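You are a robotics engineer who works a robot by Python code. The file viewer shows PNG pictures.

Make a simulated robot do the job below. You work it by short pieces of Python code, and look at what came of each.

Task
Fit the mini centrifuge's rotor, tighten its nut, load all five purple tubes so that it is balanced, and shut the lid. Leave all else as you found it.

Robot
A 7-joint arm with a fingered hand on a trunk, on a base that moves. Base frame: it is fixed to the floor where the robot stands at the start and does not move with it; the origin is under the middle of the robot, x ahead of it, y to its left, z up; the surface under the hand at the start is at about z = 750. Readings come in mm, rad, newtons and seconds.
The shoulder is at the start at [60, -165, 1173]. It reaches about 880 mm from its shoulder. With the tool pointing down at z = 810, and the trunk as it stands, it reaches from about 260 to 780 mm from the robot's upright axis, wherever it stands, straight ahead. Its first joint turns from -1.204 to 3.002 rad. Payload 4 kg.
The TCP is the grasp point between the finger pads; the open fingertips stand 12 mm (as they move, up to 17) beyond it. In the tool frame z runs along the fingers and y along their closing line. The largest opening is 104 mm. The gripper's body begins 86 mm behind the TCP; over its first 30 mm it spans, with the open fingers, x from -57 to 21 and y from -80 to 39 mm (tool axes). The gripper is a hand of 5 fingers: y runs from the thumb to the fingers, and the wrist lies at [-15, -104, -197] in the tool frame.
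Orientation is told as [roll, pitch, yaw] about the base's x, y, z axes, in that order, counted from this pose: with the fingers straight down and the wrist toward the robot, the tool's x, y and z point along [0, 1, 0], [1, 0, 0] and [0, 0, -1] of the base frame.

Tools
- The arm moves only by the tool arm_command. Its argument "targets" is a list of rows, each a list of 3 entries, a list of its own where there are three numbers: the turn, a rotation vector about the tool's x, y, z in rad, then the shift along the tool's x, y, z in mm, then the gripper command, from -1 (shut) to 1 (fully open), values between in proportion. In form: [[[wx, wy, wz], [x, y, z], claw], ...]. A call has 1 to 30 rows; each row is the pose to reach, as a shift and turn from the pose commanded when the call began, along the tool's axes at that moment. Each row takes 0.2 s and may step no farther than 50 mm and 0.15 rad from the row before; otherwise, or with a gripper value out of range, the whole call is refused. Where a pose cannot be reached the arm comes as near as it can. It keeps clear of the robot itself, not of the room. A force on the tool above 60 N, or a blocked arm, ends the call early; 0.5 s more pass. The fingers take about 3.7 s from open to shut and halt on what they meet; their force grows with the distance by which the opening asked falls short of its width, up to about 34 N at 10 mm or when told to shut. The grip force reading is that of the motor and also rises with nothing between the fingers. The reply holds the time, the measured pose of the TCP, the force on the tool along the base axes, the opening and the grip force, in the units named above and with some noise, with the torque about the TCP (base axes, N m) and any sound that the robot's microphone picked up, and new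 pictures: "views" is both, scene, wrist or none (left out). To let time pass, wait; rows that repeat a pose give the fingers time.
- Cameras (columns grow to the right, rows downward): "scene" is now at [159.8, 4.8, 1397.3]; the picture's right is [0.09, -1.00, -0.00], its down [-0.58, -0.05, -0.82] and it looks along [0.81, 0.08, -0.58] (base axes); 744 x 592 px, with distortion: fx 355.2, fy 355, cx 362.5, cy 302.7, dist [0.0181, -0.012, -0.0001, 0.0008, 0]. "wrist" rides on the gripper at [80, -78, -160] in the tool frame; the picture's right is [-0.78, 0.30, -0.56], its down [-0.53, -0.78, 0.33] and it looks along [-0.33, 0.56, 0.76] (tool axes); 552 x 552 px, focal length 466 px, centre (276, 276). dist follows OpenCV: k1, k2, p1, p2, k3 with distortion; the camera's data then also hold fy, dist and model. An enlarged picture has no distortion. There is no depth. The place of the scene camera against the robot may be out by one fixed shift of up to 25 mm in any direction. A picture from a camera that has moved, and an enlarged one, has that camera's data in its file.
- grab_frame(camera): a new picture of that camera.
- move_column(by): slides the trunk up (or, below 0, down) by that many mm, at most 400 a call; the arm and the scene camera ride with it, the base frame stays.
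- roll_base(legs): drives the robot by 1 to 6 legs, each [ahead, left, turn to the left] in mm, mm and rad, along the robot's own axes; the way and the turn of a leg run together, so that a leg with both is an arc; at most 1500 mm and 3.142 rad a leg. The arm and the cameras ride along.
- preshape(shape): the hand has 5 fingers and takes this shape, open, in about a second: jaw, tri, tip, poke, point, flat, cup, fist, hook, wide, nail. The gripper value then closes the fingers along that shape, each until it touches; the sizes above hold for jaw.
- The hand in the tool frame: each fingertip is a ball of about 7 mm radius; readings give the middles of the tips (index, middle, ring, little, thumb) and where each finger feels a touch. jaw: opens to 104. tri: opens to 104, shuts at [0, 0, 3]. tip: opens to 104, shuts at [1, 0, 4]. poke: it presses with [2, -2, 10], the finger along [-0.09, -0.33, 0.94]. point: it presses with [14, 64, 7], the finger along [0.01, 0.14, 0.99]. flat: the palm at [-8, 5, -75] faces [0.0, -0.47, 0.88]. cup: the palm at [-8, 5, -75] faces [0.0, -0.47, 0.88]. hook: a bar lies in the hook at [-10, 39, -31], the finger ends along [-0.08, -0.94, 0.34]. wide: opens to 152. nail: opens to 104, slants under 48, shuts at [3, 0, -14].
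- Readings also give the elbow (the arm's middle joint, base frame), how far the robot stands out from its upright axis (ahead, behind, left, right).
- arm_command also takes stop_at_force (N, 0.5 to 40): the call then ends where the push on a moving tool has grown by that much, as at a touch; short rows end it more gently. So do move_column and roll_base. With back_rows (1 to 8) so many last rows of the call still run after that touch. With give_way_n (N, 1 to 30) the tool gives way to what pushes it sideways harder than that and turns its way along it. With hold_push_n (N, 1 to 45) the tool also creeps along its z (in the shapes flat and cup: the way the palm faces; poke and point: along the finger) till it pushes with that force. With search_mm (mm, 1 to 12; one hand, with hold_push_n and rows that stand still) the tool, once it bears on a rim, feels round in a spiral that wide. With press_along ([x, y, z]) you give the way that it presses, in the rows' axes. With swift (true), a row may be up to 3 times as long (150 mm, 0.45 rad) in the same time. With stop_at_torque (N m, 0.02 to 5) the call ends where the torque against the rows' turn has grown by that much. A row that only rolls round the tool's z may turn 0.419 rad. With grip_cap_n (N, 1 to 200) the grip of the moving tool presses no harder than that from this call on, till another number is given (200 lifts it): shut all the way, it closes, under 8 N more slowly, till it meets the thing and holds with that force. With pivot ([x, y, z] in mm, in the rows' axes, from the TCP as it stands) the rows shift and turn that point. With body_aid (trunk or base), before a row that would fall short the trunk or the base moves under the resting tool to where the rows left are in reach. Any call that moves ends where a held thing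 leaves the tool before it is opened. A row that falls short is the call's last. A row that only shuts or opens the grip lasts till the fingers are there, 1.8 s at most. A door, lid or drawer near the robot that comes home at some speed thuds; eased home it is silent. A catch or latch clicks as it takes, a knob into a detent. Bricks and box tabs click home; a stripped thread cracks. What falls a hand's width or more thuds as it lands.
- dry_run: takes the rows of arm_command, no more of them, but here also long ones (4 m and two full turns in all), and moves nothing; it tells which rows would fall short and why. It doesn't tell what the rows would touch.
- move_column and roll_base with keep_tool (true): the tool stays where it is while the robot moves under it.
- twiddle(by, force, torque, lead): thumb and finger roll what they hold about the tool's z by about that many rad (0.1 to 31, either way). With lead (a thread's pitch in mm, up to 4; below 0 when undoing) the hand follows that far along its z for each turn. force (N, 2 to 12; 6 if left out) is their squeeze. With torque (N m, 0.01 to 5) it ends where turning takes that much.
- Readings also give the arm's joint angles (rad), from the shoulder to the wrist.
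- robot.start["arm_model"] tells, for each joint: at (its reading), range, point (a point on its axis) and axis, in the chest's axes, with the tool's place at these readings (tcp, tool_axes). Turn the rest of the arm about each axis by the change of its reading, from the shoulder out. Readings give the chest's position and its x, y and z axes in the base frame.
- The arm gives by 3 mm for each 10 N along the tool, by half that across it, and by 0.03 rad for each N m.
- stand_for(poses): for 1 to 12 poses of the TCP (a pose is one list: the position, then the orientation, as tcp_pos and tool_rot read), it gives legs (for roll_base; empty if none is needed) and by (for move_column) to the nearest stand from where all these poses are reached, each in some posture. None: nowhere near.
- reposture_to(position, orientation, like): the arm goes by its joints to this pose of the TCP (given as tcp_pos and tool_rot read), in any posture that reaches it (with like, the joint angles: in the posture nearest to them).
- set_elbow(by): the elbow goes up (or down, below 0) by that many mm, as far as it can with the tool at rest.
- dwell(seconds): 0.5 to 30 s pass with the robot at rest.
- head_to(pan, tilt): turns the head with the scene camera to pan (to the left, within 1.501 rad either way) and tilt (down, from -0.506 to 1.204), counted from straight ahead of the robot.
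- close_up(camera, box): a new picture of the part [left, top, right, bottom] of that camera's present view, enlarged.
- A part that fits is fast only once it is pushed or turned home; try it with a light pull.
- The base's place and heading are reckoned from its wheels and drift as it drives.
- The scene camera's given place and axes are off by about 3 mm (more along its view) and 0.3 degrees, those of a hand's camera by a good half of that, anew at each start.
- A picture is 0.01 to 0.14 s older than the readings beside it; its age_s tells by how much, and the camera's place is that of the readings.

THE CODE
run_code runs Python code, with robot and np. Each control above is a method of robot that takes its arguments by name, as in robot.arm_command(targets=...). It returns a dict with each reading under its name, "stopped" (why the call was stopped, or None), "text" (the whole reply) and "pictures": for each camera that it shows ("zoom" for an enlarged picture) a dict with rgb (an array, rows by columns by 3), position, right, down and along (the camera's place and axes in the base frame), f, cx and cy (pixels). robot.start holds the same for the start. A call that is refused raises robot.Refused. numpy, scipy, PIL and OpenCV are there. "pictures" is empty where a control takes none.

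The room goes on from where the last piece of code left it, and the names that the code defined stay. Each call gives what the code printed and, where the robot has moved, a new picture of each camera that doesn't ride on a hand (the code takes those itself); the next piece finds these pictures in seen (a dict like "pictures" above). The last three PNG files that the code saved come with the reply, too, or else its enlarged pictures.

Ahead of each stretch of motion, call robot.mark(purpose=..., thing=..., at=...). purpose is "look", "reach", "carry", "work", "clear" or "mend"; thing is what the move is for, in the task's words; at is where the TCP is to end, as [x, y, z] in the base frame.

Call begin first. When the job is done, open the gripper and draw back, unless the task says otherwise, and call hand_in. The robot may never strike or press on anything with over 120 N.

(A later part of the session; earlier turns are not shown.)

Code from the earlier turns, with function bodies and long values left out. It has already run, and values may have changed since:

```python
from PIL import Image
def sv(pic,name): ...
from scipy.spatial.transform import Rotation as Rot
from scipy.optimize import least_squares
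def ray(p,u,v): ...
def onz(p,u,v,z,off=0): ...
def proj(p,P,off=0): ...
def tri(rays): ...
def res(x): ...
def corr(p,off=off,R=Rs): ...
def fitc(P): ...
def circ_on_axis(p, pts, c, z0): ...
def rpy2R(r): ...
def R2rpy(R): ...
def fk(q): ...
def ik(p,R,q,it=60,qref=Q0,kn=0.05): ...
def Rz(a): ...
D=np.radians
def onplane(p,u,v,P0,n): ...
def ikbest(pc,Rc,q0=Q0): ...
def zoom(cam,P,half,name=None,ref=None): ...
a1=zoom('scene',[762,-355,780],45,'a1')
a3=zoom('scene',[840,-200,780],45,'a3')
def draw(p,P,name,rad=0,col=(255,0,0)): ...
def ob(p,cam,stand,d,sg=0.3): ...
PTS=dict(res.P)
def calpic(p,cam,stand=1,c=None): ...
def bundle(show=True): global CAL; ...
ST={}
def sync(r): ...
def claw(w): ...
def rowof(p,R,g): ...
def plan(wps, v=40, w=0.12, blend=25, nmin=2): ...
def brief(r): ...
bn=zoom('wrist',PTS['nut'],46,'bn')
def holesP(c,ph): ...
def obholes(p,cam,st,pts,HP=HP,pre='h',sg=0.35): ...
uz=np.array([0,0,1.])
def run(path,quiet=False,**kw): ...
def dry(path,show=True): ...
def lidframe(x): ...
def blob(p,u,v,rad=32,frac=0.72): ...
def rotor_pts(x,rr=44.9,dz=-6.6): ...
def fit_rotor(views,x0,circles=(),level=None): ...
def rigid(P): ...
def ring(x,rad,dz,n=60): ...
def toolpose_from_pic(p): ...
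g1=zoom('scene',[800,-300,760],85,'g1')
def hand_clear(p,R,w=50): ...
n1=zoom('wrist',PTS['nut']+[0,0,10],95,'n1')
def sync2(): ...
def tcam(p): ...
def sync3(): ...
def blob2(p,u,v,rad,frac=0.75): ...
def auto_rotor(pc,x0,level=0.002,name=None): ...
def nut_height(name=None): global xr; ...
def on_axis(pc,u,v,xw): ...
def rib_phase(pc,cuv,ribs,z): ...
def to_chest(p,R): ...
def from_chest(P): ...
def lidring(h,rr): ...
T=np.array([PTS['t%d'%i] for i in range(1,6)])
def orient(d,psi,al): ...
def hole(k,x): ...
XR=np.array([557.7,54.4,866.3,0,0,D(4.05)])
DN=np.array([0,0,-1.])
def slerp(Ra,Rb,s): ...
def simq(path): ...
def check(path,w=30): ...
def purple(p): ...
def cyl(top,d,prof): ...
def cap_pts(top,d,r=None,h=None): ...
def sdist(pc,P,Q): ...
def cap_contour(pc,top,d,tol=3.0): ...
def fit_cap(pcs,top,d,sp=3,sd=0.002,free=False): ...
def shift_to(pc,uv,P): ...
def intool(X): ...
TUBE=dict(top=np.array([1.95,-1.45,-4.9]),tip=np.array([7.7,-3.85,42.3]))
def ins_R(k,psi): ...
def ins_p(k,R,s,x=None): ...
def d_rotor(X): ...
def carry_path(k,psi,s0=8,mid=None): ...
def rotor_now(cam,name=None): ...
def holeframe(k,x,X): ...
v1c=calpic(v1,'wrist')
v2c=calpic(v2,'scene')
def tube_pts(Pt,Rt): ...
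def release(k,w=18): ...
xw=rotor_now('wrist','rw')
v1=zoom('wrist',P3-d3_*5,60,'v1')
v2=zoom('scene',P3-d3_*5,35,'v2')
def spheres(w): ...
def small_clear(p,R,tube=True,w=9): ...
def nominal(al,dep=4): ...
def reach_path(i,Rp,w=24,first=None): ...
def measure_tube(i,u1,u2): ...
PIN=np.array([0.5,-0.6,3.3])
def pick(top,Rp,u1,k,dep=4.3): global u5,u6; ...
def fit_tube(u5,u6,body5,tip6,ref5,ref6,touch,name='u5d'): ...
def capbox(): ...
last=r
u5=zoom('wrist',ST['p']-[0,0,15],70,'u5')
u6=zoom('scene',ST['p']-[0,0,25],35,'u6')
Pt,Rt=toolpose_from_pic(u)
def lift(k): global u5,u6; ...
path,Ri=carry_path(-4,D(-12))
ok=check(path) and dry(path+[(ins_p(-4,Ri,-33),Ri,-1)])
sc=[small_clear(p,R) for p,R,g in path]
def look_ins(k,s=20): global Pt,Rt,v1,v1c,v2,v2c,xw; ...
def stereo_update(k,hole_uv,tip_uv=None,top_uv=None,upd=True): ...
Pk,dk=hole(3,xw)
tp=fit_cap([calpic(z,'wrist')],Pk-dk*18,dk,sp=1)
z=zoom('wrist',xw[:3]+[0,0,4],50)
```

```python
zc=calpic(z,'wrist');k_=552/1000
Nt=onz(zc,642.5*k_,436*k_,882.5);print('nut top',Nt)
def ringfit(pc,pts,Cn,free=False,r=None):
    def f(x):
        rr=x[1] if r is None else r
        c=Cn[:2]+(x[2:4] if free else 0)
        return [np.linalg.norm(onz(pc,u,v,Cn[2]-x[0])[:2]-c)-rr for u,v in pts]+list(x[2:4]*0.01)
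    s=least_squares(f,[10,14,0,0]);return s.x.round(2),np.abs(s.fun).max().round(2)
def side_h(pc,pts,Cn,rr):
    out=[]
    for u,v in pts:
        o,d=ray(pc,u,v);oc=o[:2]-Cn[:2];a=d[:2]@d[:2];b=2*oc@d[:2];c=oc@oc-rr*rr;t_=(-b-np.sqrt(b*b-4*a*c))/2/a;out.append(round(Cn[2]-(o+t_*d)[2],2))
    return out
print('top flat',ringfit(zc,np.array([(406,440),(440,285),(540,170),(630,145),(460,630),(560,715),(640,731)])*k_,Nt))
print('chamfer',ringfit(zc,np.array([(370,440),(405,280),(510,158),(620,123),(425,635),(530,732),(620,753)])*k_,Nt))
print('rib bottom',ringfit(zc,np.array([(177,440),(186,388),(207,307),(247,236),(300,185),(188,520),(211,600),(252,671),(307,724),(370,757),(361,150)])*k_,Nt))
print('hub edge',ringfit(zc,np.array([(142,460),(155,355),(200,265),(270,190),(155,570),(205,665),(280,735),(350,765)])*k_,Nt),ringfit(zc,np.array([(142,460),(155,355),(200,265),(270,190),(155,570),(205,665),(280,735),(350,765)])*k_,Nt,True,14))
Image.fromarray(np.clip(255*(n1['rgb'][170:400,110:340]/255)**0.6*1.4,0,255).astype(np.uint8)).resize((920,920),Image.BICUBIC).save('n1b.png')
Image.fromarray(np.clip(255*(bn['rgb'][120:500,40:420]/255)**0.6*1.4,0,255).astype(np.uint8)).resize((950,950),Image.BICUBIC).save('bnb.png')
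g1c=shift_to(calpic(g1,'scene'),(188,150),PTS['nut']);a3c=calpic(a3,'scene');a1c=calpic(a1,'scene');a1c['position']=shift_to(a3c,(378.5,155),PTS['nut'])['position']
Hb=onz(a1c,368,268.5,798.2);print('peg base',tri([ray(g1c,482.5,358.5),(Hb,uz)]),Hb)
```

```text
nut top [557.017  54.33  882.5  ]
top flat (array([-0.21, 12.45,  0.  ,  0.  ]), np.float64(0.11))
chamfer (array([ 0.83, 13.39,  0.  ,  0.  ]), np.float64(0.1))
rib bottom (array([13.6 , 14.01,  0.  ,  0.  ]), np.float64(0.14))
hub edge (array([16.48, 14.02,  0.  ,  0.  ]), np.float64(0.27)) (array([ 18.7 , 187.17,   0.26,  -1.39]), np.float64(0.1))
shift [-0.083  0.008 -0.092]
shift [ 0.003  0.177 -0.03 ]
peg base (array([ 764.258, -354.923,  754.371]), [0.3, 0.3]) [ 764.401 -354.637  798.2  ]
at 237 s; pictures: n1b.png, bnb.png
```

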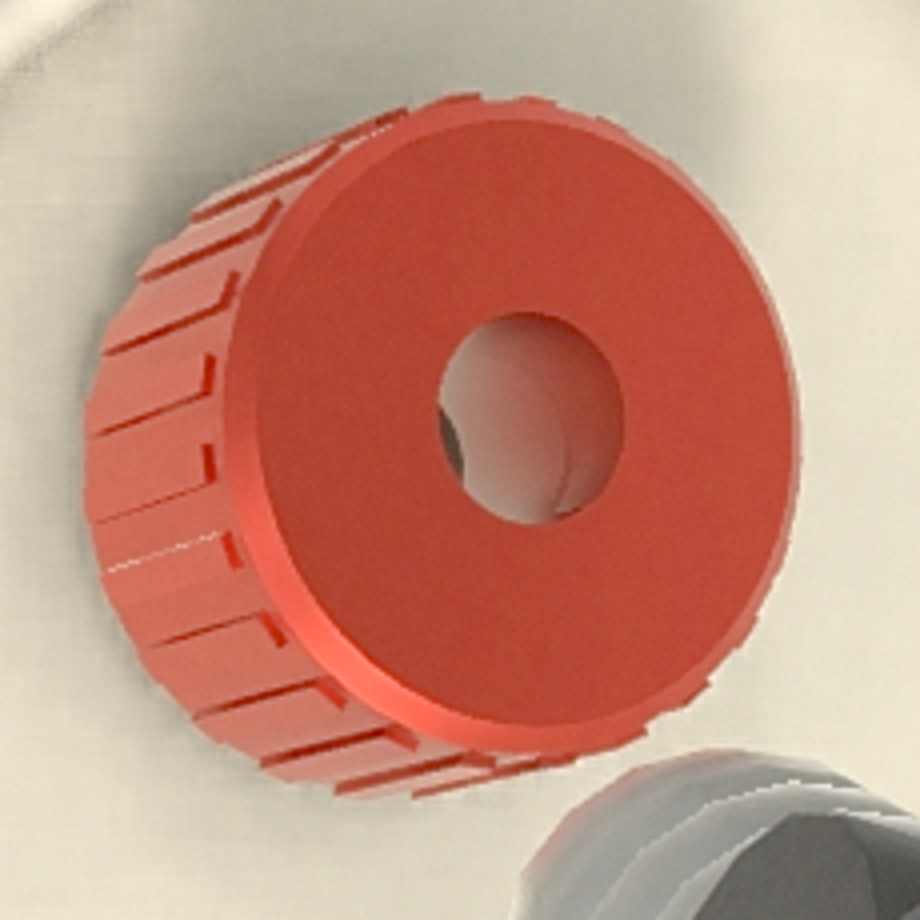

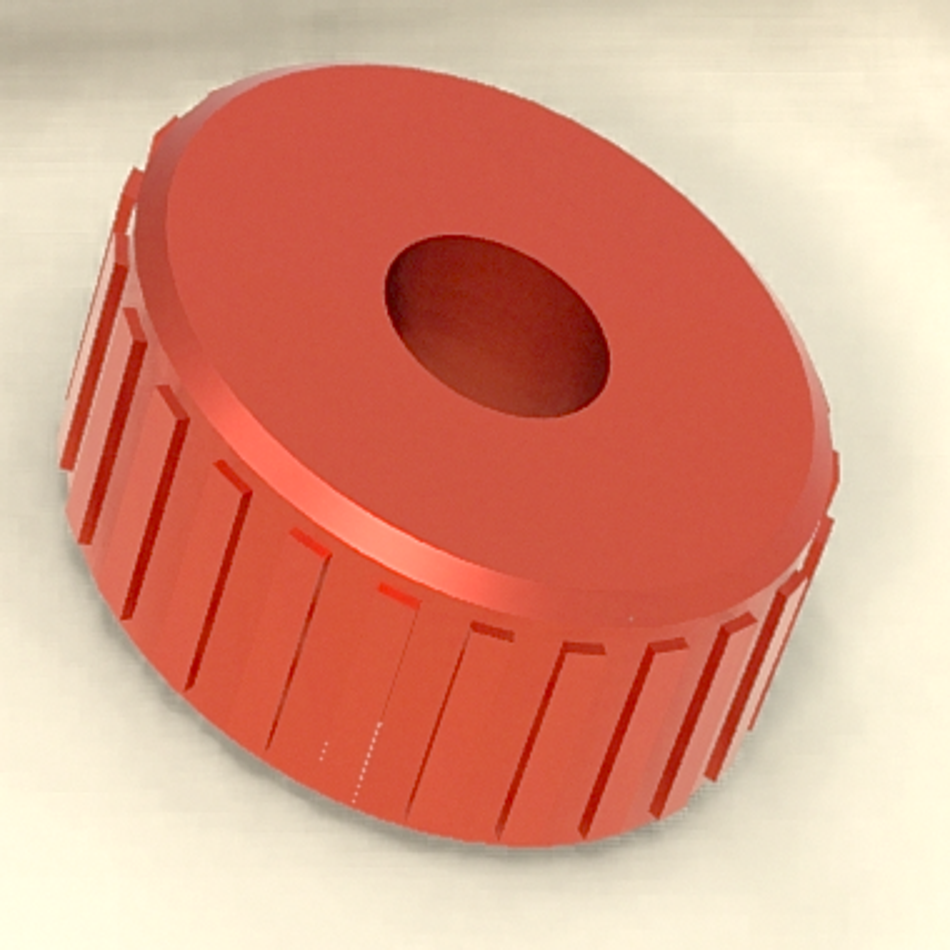

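```python
ST['p']=Pt.copy();ST['R']=Rot.from_matrix(Rt).as_matrix();Rk=ST['R'].copy()
path=[(ins_p(-4,Rk,s,xw),Rk,-1) for s in (1,-2,-5,-8,-11,-15,-19,-23,-26,-28,-29.5,-31,-32)]
if dry(path): r=run(path,stop_at_force=3)
look_ins(-4,10)
```

```text
dry: every row is in reach
{'time': 240.5, 'stopped': None, 'tcp_pos': [539.3, 19.0, 875.6], 'tool_rot': [-0.296, 0.064, -0.249], 'wrist_force': [0.7, -0.4, 0.5], 'moment': [0.04, 0.0, 0.0], 'gripper_width': 5.2, 'gripper_force': 8.2, 'joint angles': [1.656, 0.335, -1.988, 1.939, -1.929, 1.756, -0.96], 'elbow': [567.1, -187.4, 1198.5]}
   fingertips: [[1.1, 10.7, 4.0], [-8.2, -2.8, -58.9], [-25.4, -5.2, -64.6], [-36.5, -6.6, -70.0], [0.3, -10.7, 2.5]]
   touch: [[2.5, 6.8, 3.7], -, -, -, [2.8, -4.6, 4.2]]
   joints allow a turn about the tool's z of: [4.538, -1.571]
   meas-cmd [ 1.173 -1.418  0.882] [-0.003 -0.001 -0.001]
rotor n=4 [556.9   53.15 867.27] tilt [0. 0.] phase 2.42 rms 0.13
model tip/top (out,tang,s) [ -0.35   0.5  -31.25] [-0.18  1.2  17.13]
at 241 s; pictures: scene, rw.png, v1.png, v2.png
```

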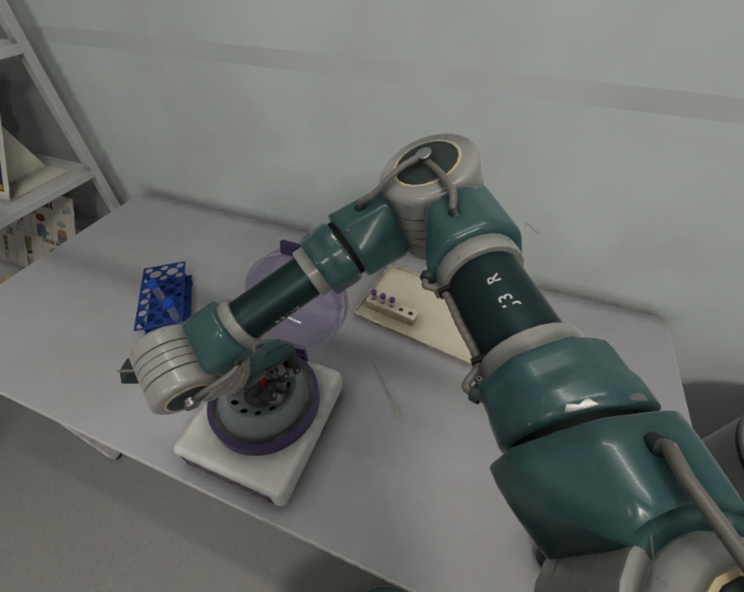

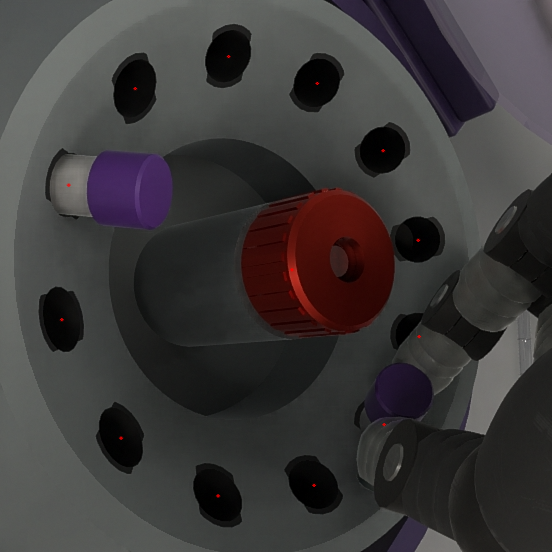

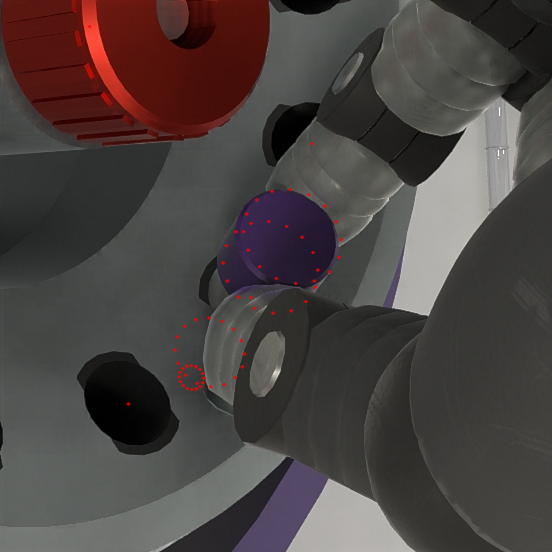

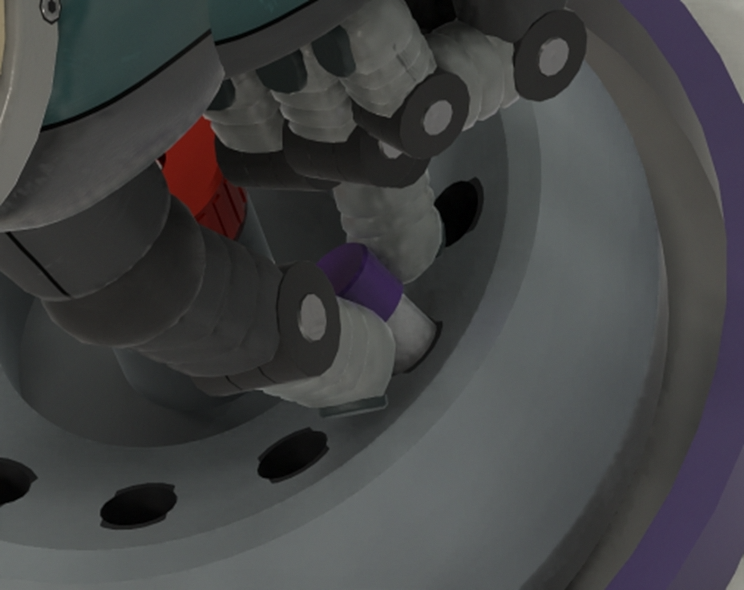

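```python
P,d=hole(-4,xw);p0=ST['p'].copy()
r=run([(p0+d*a,Rk,-1) for a in (1,2,3,4,5,6,7)],stop_at_force=3)
look_ins(-4,10);sv(v2,'v2a.png')
release(-4)
def seated(ks,name='seat'):
    zw=zoom('wrist',XR[:3]-[0,0,2],140);zs=zoom('scene',XR[:3],45);a=calpic(zw,'wrist');b=calpic(zs,'scene');sv(zw,name+'w.png');sv(zs,name+'s.png')
    for pc in (a,b):
        x=auto_rotor(pc,XR)
        for k in ks:
            Pk,dk=hole(k,x)
            try:
                tp=fit_cap([pc],Pk-dk*18,dk,sp=2);dd=tp[0]-pc['position'];dd/=np.linalg.norm(dd)
                X,e=tri([(pc['position'],dd),(Pk,dk)]);print('  hole',k,'top at s=%.1f'%(-(X-Pk)@dk),'miss',2*e[0],'view angle %.0f'%np.degrees(np.arccos(dd@dk)))
            except Exception as ex: print('  hole',k,'not seen')
seated([3,-4])
```

```text
{'time': 242.1, 'stopped': "stopped in row 5: the force on the tool changed by as much as was asked; the commanded pose now lies on the row's line, as far along as the tool got", 'tcp_pos': [537.4, 18.8, 873.5], 'tool_rot': [-0.294, 0.064, -0.249], 'wrist_force': [0.2, 0.7, 2.3], 'moment': [0.0, 0.01, 0.0], 'gripper_width': 5.2, 'gripper_force': 7.5, 'joint angles': [1.653, 0.335, -1.991, 1.943, -1.932, 1.754, -0.955], 'elbow': [565.5, -191.2, 1199.8]}
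   fingertips: [[1.1, 10.7, 4.0], [-8.2, -2.8, -58.9], [-25.4, -5.2, -64.6], [-36.5, -6.6, -70.0], [0.5, -9.9, 2.6]]
   touch: [[2.5, 7.8, 3.9], -, -, -, [-0.7, -6.4, 4.8]]
   joints allow a turn about the tool's z of: [4.538, -1.571]
   stopped in row 5: the force on the tool changed by as much as was asked; the commanded pose now lies on the row's line, as far along as the tool got
   meas-cmd [0. 0. 0.] [0. 0. 0.]
rotor n=4 [556.6   52.71 866.96] tilt [ 0.001 -0.001] phase 2.36 rms 0.33
model tip/top (out,tang,s) [ -0.66   0.07 -33.88] [-0.46  0.79 14.51]
{'time': 245.1, 'stopped': None, 'tcp_pos': [542.0, 27.7, 915.9], 'tool_rot': [-0.294, 0.064, -0.249], 'wrist_force': [0.6, 0.6, 1.1], 'moment': [0.02, 0.01, -0.02], 'gripper_width': 20.7, 'gripper_force': 0.0, 'joint angles': [1.773, 0.318, -1.984, 1.941, -1.817, 1.747, -0.986], 'elbow': [558.5, -186.4, 1236.3]}
   fingertips: [[-0.3, 16.9, 4.9], [-8.6, -3.5, -47.3], [-24.5, -7.4, -55.2], [-36.7, -9.0, -62.0], [0.5, -17.7, 3.3]]
   joints allow a turn about the tool's z of: [4.538, -1.571]
   meas-cmd [ 0.238  0.966 -0.914] [ 0.    -0.001 -0.   ]
rotor n=6 [557.26  53.4  865.96] tilt [ 0. -0.] phase -0.11 rms 0.14
  hole 3 top at s=16.7 miss 0.0 view angle 59
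  hole -4 top at s=17.2 miss 0.8 view angle 27
rotor n=2 [558.56  54.84 867.32] tilt [0. 0.] phase -0.29 rms 0.12
  hole 3 top at s=16.5 miss 0.4 view angle 32
  hole -4 top at s=16.8 miss 0.0 view angle 62
at 245 s; pictures: scene, v2a.png, seatw.png, seats.png
```

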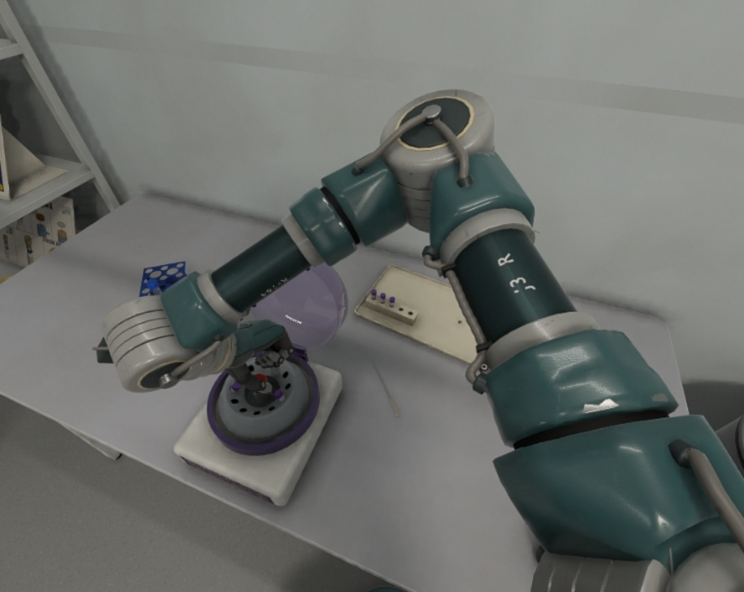

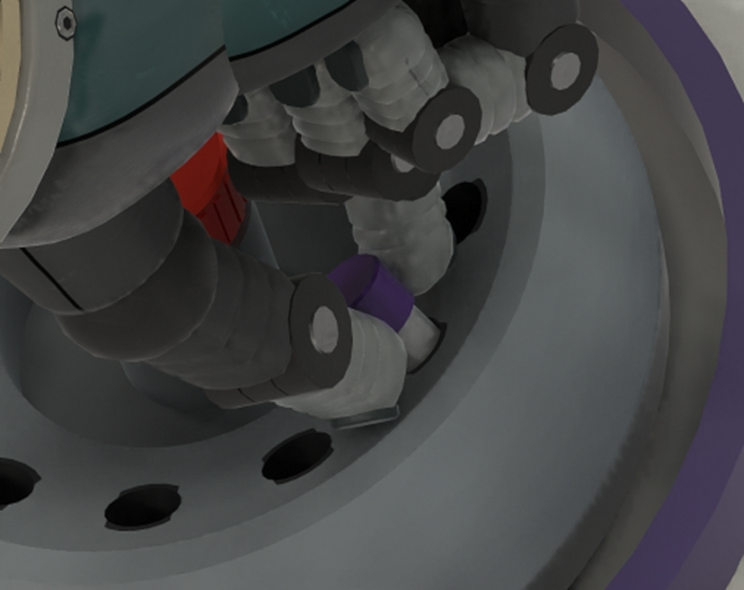

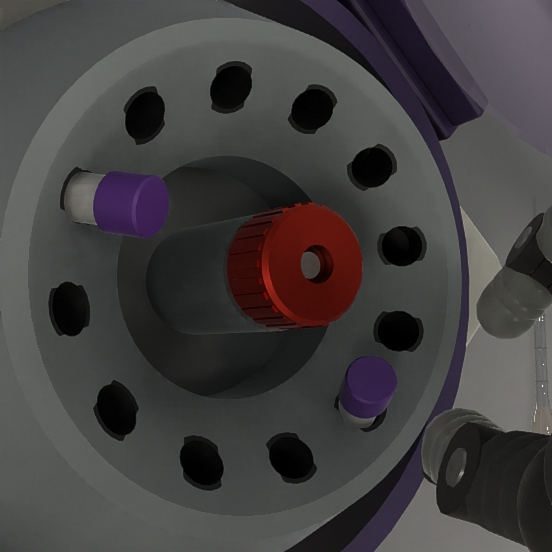

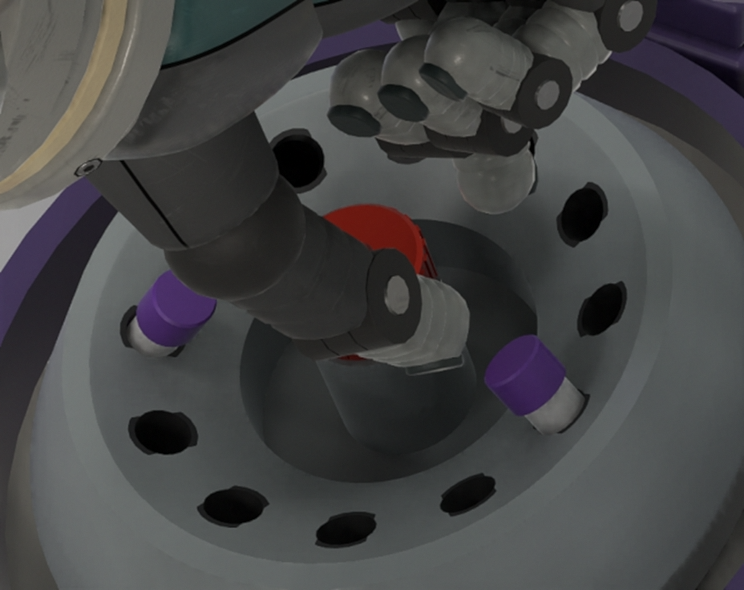

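```python
XR[5]=D(-0.15);PLACED={3:16.8,-4:16.8}
TT=T+np.array([-3.3,0.6,3.3])
Rp=orient(DN,D(-26),D(0))
path=reach_path(2,Rp)
ok=check(path);sc=[small_clear(p,R,False,24) for p,R,g in path];print(sc,'at grasp',hand_clear(TT[2]-[0,0,5]-Rp@PIN,Rp,24))
if ok and min(sc)>8:
    robot.mark(purpose='reach',thing='purple tube',at=list(map(float,TT[2])))
    r=run(path);sync3()
    u1=zoom('wrist',TT[2]+[0,0,8],75,'u1');u2=zoom('scene',TT[2]+[5,0,10],35,'u2')
    u1c=measure_tube(2,u1,u2)
```

```text
17 clear [65, 52, 40, 34, 29, 27, 53, 83, 118, 126, 113, 92, 74, 55, 31, 19, 17]
margins [0.29, 0.34, 0.27, 0.16, 0.1, 0.08, 0.09, 0.14, 0.2, 0.28, 0.26, 0.24, 0.24, 0.25, 0.27, 0.29, 0.3] end [ 1.72  0.9  -2.27  1.54 -2.2   1.04 -1.3 ] [ 534. -379. 1200.]
dry: every row is in reach
[31.8, 37.5, 45.2, 62.6, 81.5, 86.3, 101.8, 127.8, 156.8, 184.8, 201.8, 205.0, 208.0, 201.8, 182.6, 168.3, 161.8] at grasp 21
{'time': 249.0, 'stopped': None, 'tcp_pos': [801.0, -201.5, 827.1], 'tool_rot': [0.0, 0.004, -0.457], 'wrist_force': [-0.5, 0.9, -0.1], 'moment': [-0.01, 0.0, -0.02], 'gripper_width': 24.3, 'gripper_force': 0.0, 'joint angles': [1.613, 0.942, -2.1, 1.553, -2.264, 1.117, -1.337], 'elbow': [526.8, -391.8, 1178.0]}
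   fingertips: [[0.1, 18.6, 3.9], [-8.6, -3.5, -47.3], [-24.5, -7.4, -55.2], [-36.1, -9.1, -62.8], [0.0, -20.3, 3.1]]
   joints allow a turn about the tool's z of: [1.745, -0.873]
   meas-cmd [-1.186 -2.431 -2.762] [ 0.002  0.004 -0.003]
2 wrist@z [ 0.7 -0.6  0. ] r 6.21 by size [0.5 0.1 1.4] scene@z [ 1.1 -0.2  0. ] stereo [ 0.6 -0.2  0.6] [0.1, 0.1]
1 wrist@z [ 0.5 -0.9  0. ] r 6.24 by size [-0.  -0.1  2. ] scene@z [ 1.  -0.3  0. ] stereo [ 0.1 -0.3  1. ] [0.2, 0.2]
[ 801.284 -201.037  827.725] [801.0, -201.5, 827.1]
at 249 s; pictures: scene, u1.png, u2.png
```

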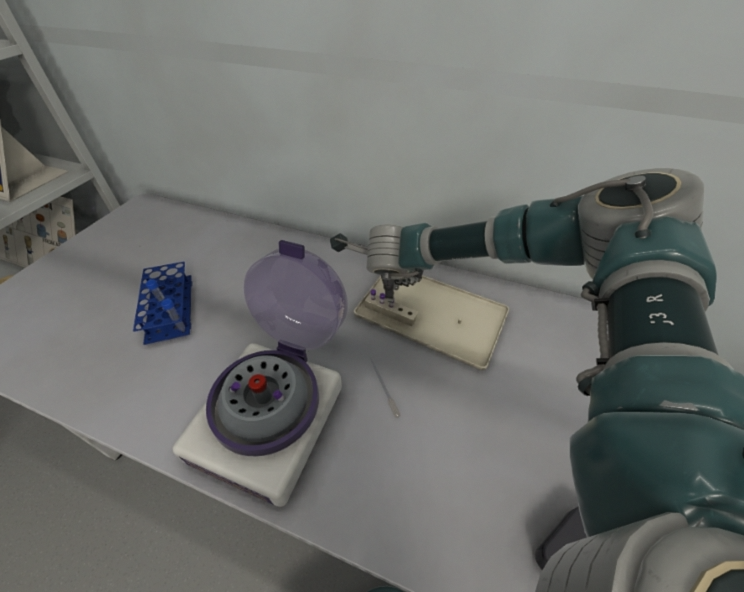

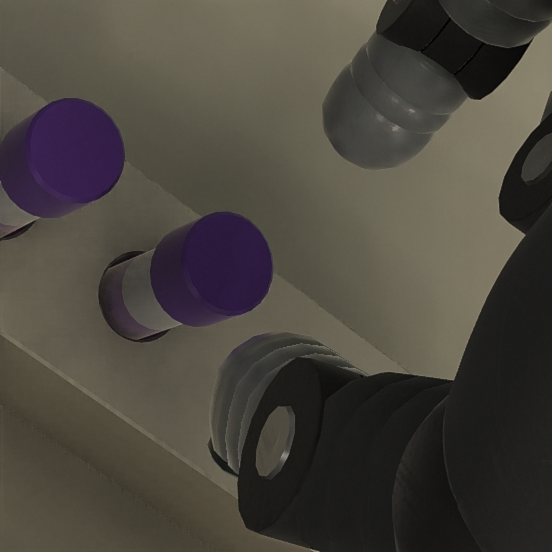

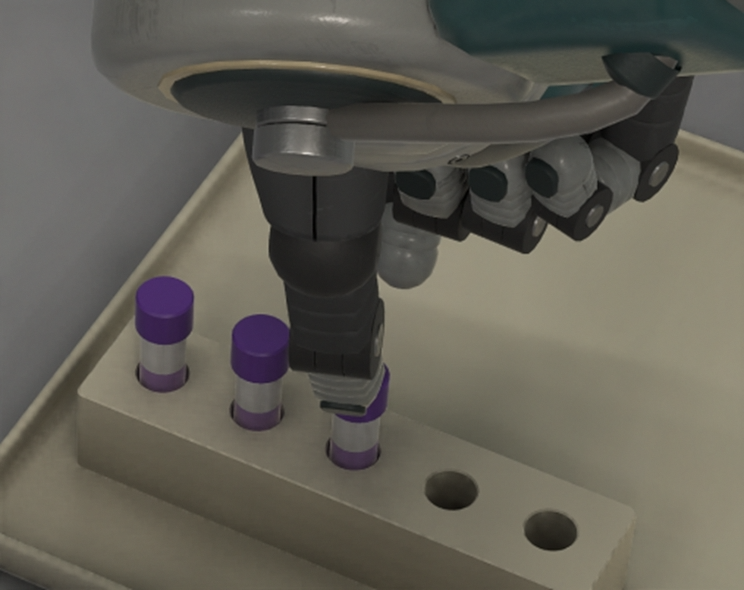

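```python
def pick(top,Rp,u1,k,dep=5.5):
    Pt,Rt=toolpose_from_pic(u1);ST['p']=Pt.copy();ST['R']=Rot.from_matrix(Rt).as_matrix()
    g=top-[0,0,dep]-Rp@PIN
    r=run(plan([(g+[0,0,14],Rp,claw(24)),(g,None,claw(24))],v=9,blend=5),True)
    sync3();u=zoom('wrist',top,70);tp=fit_cap([calpic(u,'wrist')],top,DN,sp=[3,3,0.3]);Pt,Rt=toolpose_from_pic(u)
    off=Rt.T@(tp[0]-[0,0,dep]-Pt)-PIN;print('cap rel pinch',off,'pose err',ST['p']-g)
    if np.abs(off).max()>2.6: print('too far off');sv(u,'u.png');return False
    r=run([(ST['p'],ST['R'],-1)]*3,grip_cap_n=8)
    sync3();u=zoom('wrist',top,70,'u3');tp=fit_cap([calpic(u,'wrist')],tp[0],DN,sp=[3,3,0.5]);Pt,Rt=toolpose_from_pic(u);print('cap top in tool',Rt.T@(tp[0]-Pt),'axis',Rt.T@DN)
    TUBE['top']=Rt.T@(tp[0]-Pt);TUBE['tip']=TUBE['top']+47.7*Rt.T@DN
    if r['gripper_force']<6 or r['fingertips'][0][1]-r['fingertips'][4][1]<18: return False
    lift(k);return True
print(pick(TT[2]+[0.7,-0.6,0],Rp,u1,4))
```

```text
cap rel pinch [-0.104  0.381  1.077] pose err [-0.738  1.106  1.209]
{'time': 252.5, 'stopped': None, 'tcp_pos': [801.9, -199.2, 804.1], 'tool_rot': [0.0, 0.004, -0.457], 'wrist_force': [-0.6, -0.4, -0.5], 'moment': [0.01, -0.02, 0.01], 'gripper_width': 10.9, 'gripper_force': 7.9, 'joint angles': [1.56, 0.915, -2.101, 1.508, -2.286, 1.08, -1.309], 'elbow': [533.4, -386.0, 1167.9]}
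   mean force: [-0.09, -0.15, -0.15]
   fingertips: [[0.5, 11.2, 4.2], [-8.8, -3.1, -55.3], [-23.8, -8.1, -62.6], [-36.1, -7.6, -67.9], [-0.5, -11.7, 2.1]]
   touch: [[1.0, 6.1, 5.3], -, -, -, [0.9, -6.3, 2.2]]
   joints allow a turn about the tool's z of: [1.745, -0.873]
   meas-cmd [-0.248 -0.638  0.529] [ 0.001 -0.    -0.   ]
cap top in tool [ 0.476 -0.6   -1.017] axis [-0.     0.003  1.   ]
{'time': 254.4, 'stopped': None, 'tcp_pos': [802.0, -199.1, 856.6], 'tool_rot': [-0.002, 0.004, -0.457], 'wrist_force': [-0.8, 0.0, 0.3], 'moment': [-0.02, -0.01, -0.02], 'gripper_width': 10.9, 'gripper_force': 7.9, 'joint angles': [1.658, 0.963, -2.068, 1.583, -2.231, 1.169, -1.386], 'elbow': [523.7, -399.1, 1187.9]}
   fingertips: [[0.5, 11.2, 4.2], [-8.0, -1.4, -60.2], [-25.5, -3.4, -66.7], [-37.2, -5.7, -69.6], [-0.5, -11.7, 2.1]]
   touch: [[1.6, 5.7, 4.0], -, -, -, [1.1, -7.1, 2.5]]
   joints allow a turn about the tool's z of: [1.92, -0.873]
   meas-cmd [-0.57  -0.141 -0.465] [-0.002  0.001 -0.   ]
True
at 254 s; pictures: scene, u3.png, u5.png, u6.png
```

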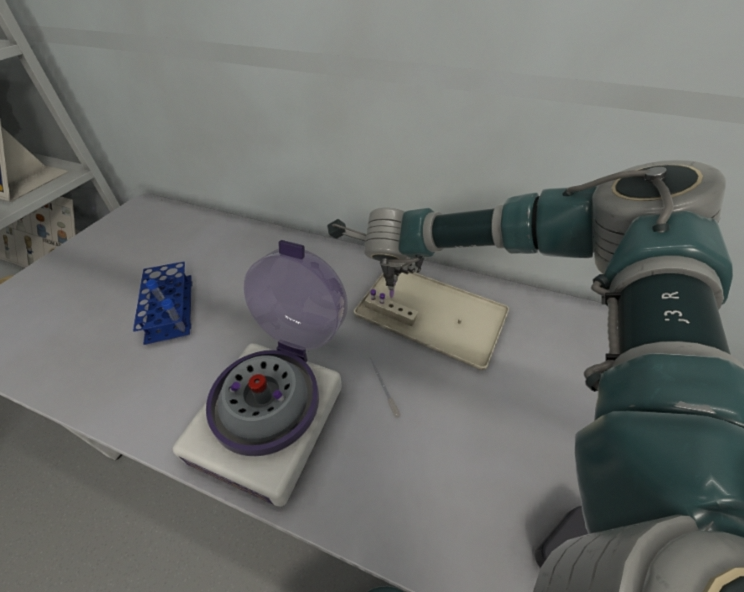

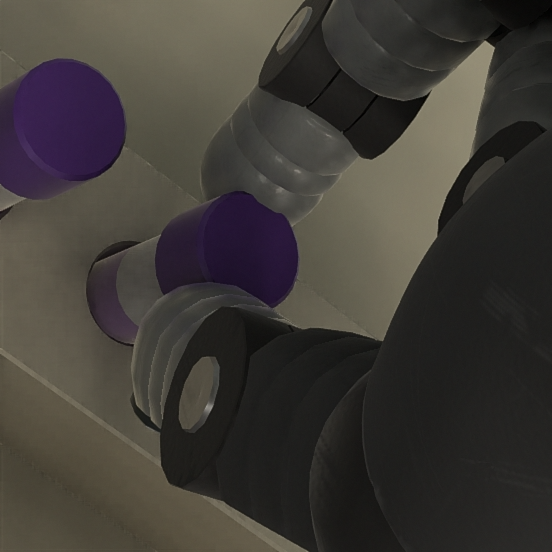

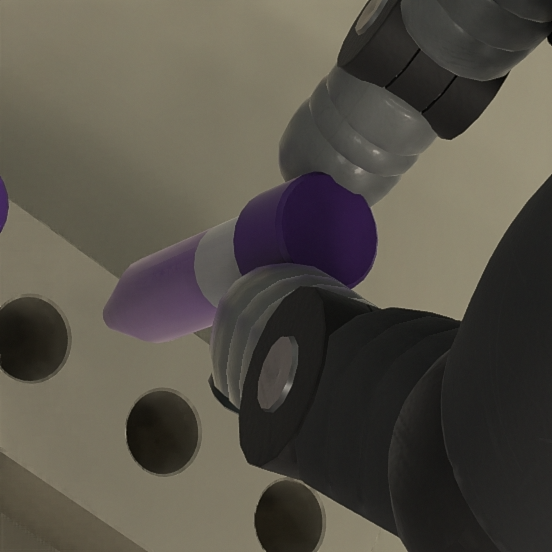

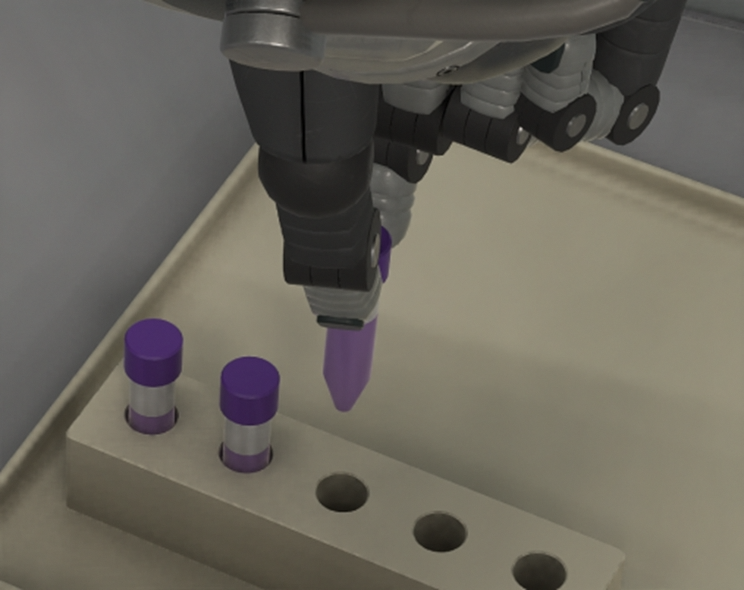

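```python
fit_tube(u5,u6,[(103,315),(110,328),(135,340),(160,341),(205,329),(118,281),(135,261),(190,237)],(343.5,404.5),(163.5,431.5),(440,531),np.array([1.3,-0.4,3.5]))
for ps in (30,40,50,55,60,65,70):
    R=ins_R(4,D(ps));m=ikbest(*to_chest(ins_p(4,R,-15),R),q0=np.array(last['joint angles']))
    print('psi',ps,'ik %.2f'%m[0],m[1][3:].round(1),[small_clear(ins_p(4,R,s),R,False) for s in (8,4,0,-4,-8,-12)],[(s,small_clear(ins_p(4,R,s),R,False),small_clear(ins_p(4,R,s),R,False,18)) for s in (-16,-18,-20,-24,-29)])
path,Ri=carry_path(4,D(52));ok=check(path) and dry(path+[(ins_p(4,Ri,-22),Ri,-1)]);sc=[small_clear(p,R) for p,R,g in path];print(sc)
```

```text
ref [ 789.388 -218.402  780.439] [0.0, 0.0]
shift [ 0.018 -0.036  0.023]
{'top': array([ 0.774, -0.98 , -1.811]), 'tip': array([ 1.76 , -2.462, 45.854])} world axis [-0.02   0.034 -0.999] res [-1.  -0.4  2.5 -0.3  1.5  0.8  1.1  0.6 -0.9 -0.4 -0.8 -1.5 -0.3  0.4]
psi 30 ik 0.37 [ 2.1 -2.5  1.  -2. ] [11.1, 8.5, 6.6, 5.7, 5.8, 6.0] [(-16, 2.2, 1.0), (-18, 0.3, -0.9), (-20, -1.6, -2.8), (-24, -5.1, -6.6), (-29, -5.6, -6.8)]
psi 40 ik 0.39 [ 2.1 -2.4  0.9 -2.2] [10.0, 7.4, 5.3, 4.2, 4.4, 5.2] [(-16, 2.3, 1.2), (-18, 0.4, -0.7), (-20, -1.4, -2.6), (-24, -4.4, -6.4), (-29, -5.5, -6.2)]
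psi 50 ik 0.43 [ 2.1 -2.4  0.5 -2. ] [9.0, 6.2, 3.9, 2.7, 2.9, 3.0] [(-16, 2.6, 1.6), (-18, 0.8, -0.3), (-20, -0.9, -2.1), (-24, -3.2, -4.6), (-29, -4.3, -3.9)]
psi 55 ik 0.45 [ 2.1 -2.4  0.4 -2.1] [8.5, 5.6, 3.2, 1.9, 2.2, 1.9] [(-16, 2.1, 2.0), (-18, 1.1, 0.2), (-20, -0.5, -1.4), (-24, -2.5, -3.4), (-29, -3.3, -2.7)]
psi 60 ik 0.47 [ 2.  -2.3  0.3 -2.2] [8.1, 5.0, 2.6, 1.2, 1.4, 0.7] [(-16, 1.0, 2.4), (-18, 1.5, 0.9), (-20, 0.1, -0.6), (-24, -1.7, -2.2), (-29, -2.2, -1.5)]
psi 65 ik 0.49 [ 2.  -2.2  0.3 -2.3] [7.7, 4.5, 1.9, 0.4, 0.6, -0.6] [(-16, -0.2, 1.0), (-18, 0.0, 1.4), (-20, -0.3, 0.4), (-24, -0.9, -1.0), (-29, -1.3, -0.3)]
psi 70 ik 0.52 [ 2.  -2.2  0.1 -2.3] [7.3, 4.0, 1.2, -0.4, -0.3, -1.8] [(-16, -1.4, -0.4), (-18, -1.5, -0.4), (-20, -1.9, -0.4), (-24, -2.5, -0.6), (-29, -3.1, -0.6)]
20 clear [28, 37, 58, 80, 98, 116, 127, 117, 84, 54, 31, 30, 24, 20, 26, 28, 30, 35, 43, 49]
margins [0.49, 0.48, 0.46, 0.44, 0.43, 0.37, 0.28, 0.2, 0.14, 0.09, 0.07, 0.06, 0.07, 0.1, 0.15, 0.21, 0.28, 0.34, 0.28, 0.23] end [ 1.46  1.01 -1.92  2.1  -2.63  0.32 -1.58] [ 517. -411. 1151.]
dry: every row is in reach
dry: every row is in reach
[181.5, 190.0, 206.0, 216.6, 214.7, 204.1, 180.2, 147.0, 115.0, 84.4, 60.2, 57.4, 47.5, 29.7, 19.1, 16.4, 13.5, 17.8, 12.7, 6.2]
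at 254 s; pictures: scene, u5d.png, u6d.png
```

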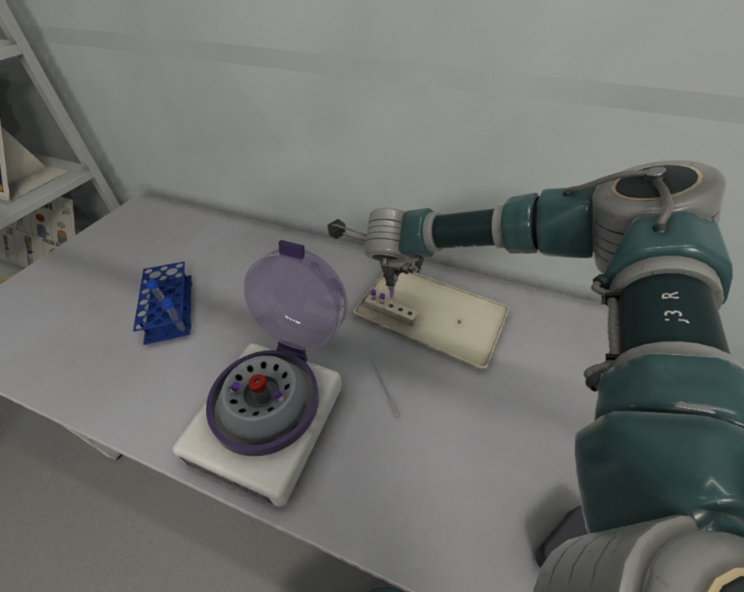

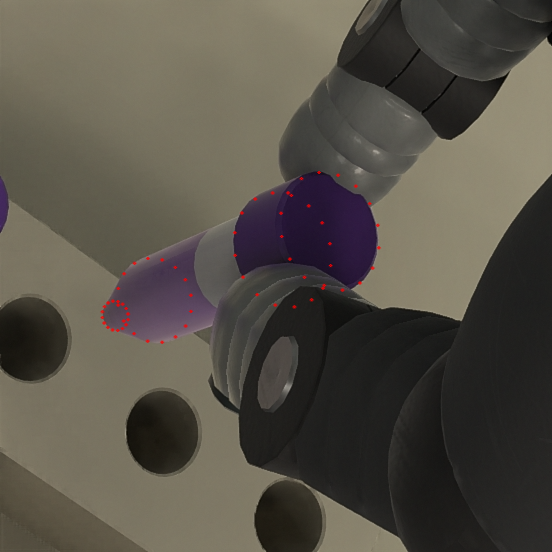

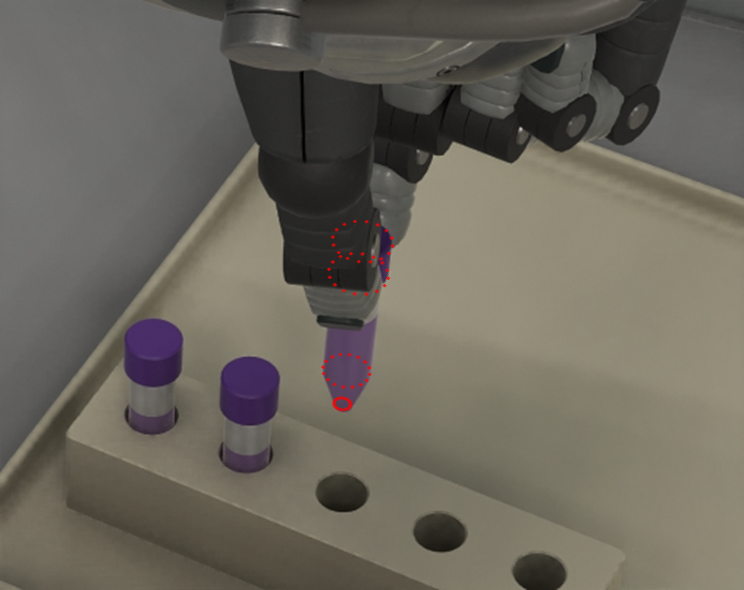

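```python
path,Ri=carry_path(4,D(50),s0=10);ok=check(path) and dry(path+[(ins_p(4,Ri,-22),Ri,-1)]);sc=[small_clear(p,R) for p,R,g in path];print(sc)
if ok and min(sc)>4:
    r=run(path);look_ins(4)
```

```text
20 clear [27, 37, 57, 79, 98, 116, 127, 119, 85, 56, 32, 31, 26, 19, 25, 28, 29, 33, 42, 49]
margins [0.49, 0.48, 0.46, 0.44, 0.43, 0.38, 0.28, 0.2, 0.14, 0.1, 0.07, 0.06, 0.07, 0.1, 0.14, 0.2, 0.27, 0.35, 0.29, 0.24] end [ 1.47  1.01 -1.92  2.11 -2.62  0.34 -1.56] [ 517. -412. 1153.]
dry: every row is in reach
dry: every row is in reach
[181.5, 189.9, 205.8, 216.5, 214.9, 204.8, 181.5, 148.7, 116.8, 86.4, 61.4, 56.7, 48.2, 31.4, 20.8, 16.5, 14.3, 18.3, 13.5, 6.7]
{'time': 259.0, 'stopped': None, 'tcp_pos': [553.2, 65.5, 904.6], 'tool_rot': [0.569, -0.194, 0.752], 'wrist_force': [0.2, -0.1, 0.6], 'moment': [-0.01, 0.01, 0.05], 'gripper_width': 10.9, 'gripper_force': 8.1, 'joint angles': [1.424, 1.016, -1.866, 2.117, -2.566, 0.367, -1.641], 'elbow': [513.9, -413.4, 1143.1]}
   fingertips: [[0.5, 11.2, 4.2], [-8.0, -1.4, -60.2], [-25.5, -3.4, -66.7], [-37.2, -5.7, -69.6], [0.7, -12.1, 2.1]]
   touch: [[1.5, 5.7, 4.1], -, -, -, [2.3, -6.7, 2.3]]
   joints allow a turn about the tool's z of: [6.283, -1.92]
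   meas-cmd [ 0.622 -0.286 -0.644] [-0.001 -0.004  0.006]
rotor n=4 [559.04  54.71 865.71] tilt [0. 0.] phase -0.18 rms 0.12
model tip/top (out,tang,s) [-1.65  1.45 11.98] [-1.41  1.26 59.68]
at 259 s; pictures: scene, rw.png, v1.png, v2.png
```

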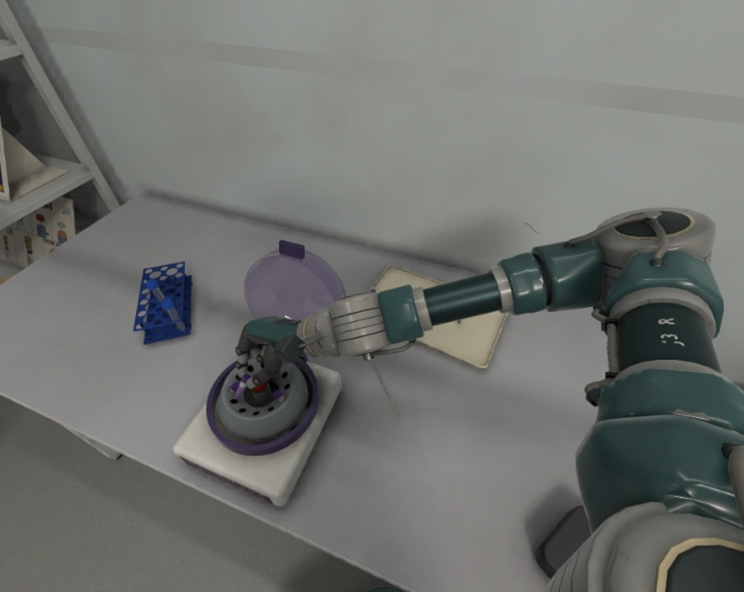

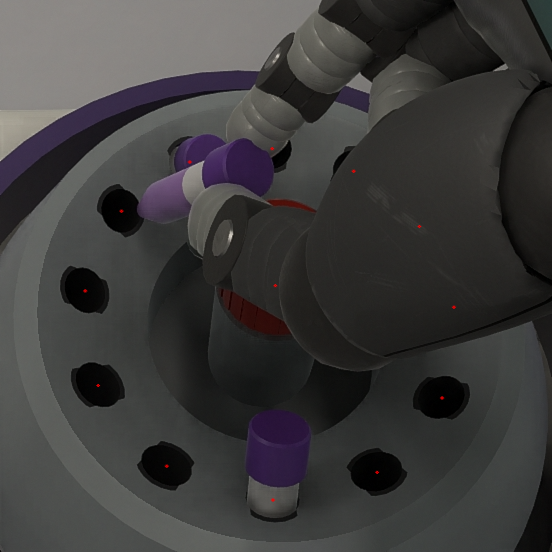

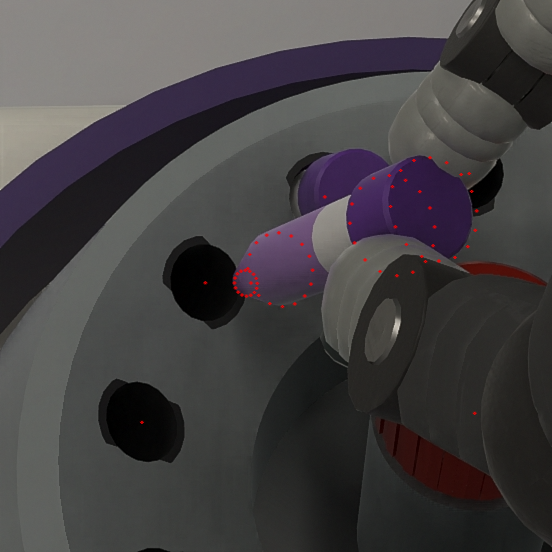

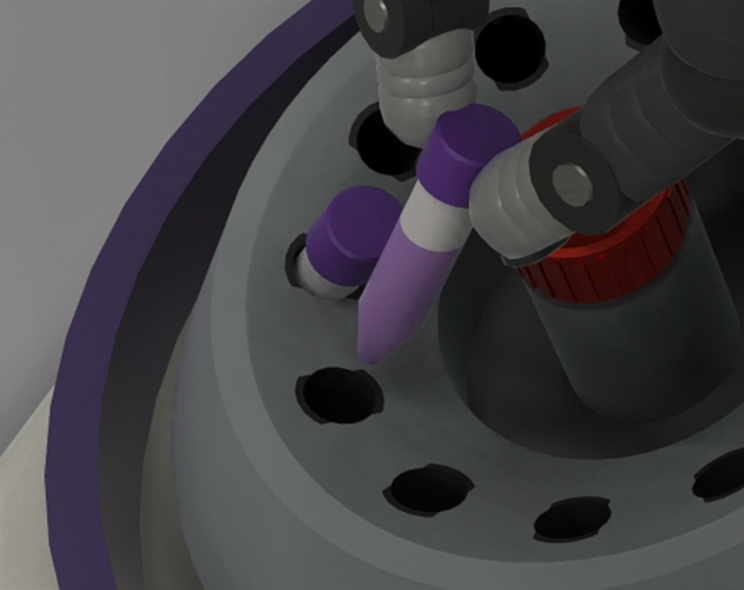

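```python
def wrist_update(tip_uv=None,top_uv=None):
    for n,uv in (('tip',tip_uv),('top',top_uv)):
        if uv is not None: TUBE[n]=Rt.T@(onplane(v1c,*uv,Pt+Rt@TUBE[n],v1c['along'])-Pt)
print(proj(v1c,[Pt+Rt@TUBE['tip'],Pt+Rt@TUBE['top']]))
wrist_update((245,283),(429.5,208))
stereo_update(4,(339.5,395),(372,356),(479,136))
```

```text
[[245.424 282.614]
 [435.313 207.678]]
shift [-0.11  -0.724 -0.321]
tip pred uv [379.2 348.5] stereo [-2.8  -0.65  7.59] [0.0, 0.0] angle 17.0 tool [ 0.15  -0.92  50.322]
top pred uv [484.2 131.8] stereo [-2.02 -0.31 56.24] [0.0, 0.0] angle 15.0 tool [-0.189  0.257  1.682]
len 48.65525016858144
at 259 s; pictures: none, as the robot has not moved
```

```python
ST['p']=Pt.copy();ST['R']=Rot.from_matrix(Rt).as_matrix();Rk=ST['R'].copy()
path=[(ins_p(4,Rk,s,xw),Rk,-1) for s in (5,2,-1,-4,-6.5,-9,-12,-15,-17,-19)]
if dry(path): r=run(path,stop_at_force=3)
look_ins(4,12)
```

```text
dry: every row is in reach
{'time': 262.1, 'stopped': None, 'tcp_pos': [542.7, 80.6, 882.7], 'tool_rot': [0.569, -0.192, 0.752], 'wrist_force': [-0.2, 0.2, -0.1], 'moment': [0.02, 0.0, 0.0], 'gripper_width': 11.0, 'gripper_force': 8.0, 'joint angles': [1.234, 0.967, -1.709, 2.093, -2.611, 0.428, -1.679], 'elbow': [512.1, -403.8, 1109.2]}
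   fingertips: [[2.2, 10.0, 4.0], [-8.0, -1.4, -60.2], [-25.5, -3.4, -66.7], [-37.2, -5.7, -69.6], [0.7, -12.1, 2.1]]
   touch: [[0.3, 5.8, 4.1], -, -, -, [0.7, -7.1, 3.7]]
   joints allow a turn about the tool's z of: [5.76, -1.92]
   meas-cmd [-1.982  2.204 -2.59 ] [ 0.001 -0.    -0.   ]
rotor n=2 [558.55  54.18 864.69] tilt [0. 0.] phase -0.13 rms 0.15
model tip/top (out,tang,s) [  1.19  -0.55 -20.16] [ 2.   -0.24 28.49]
at 262 s; pictures: scene, rw.png, v1.png, v2.png
```

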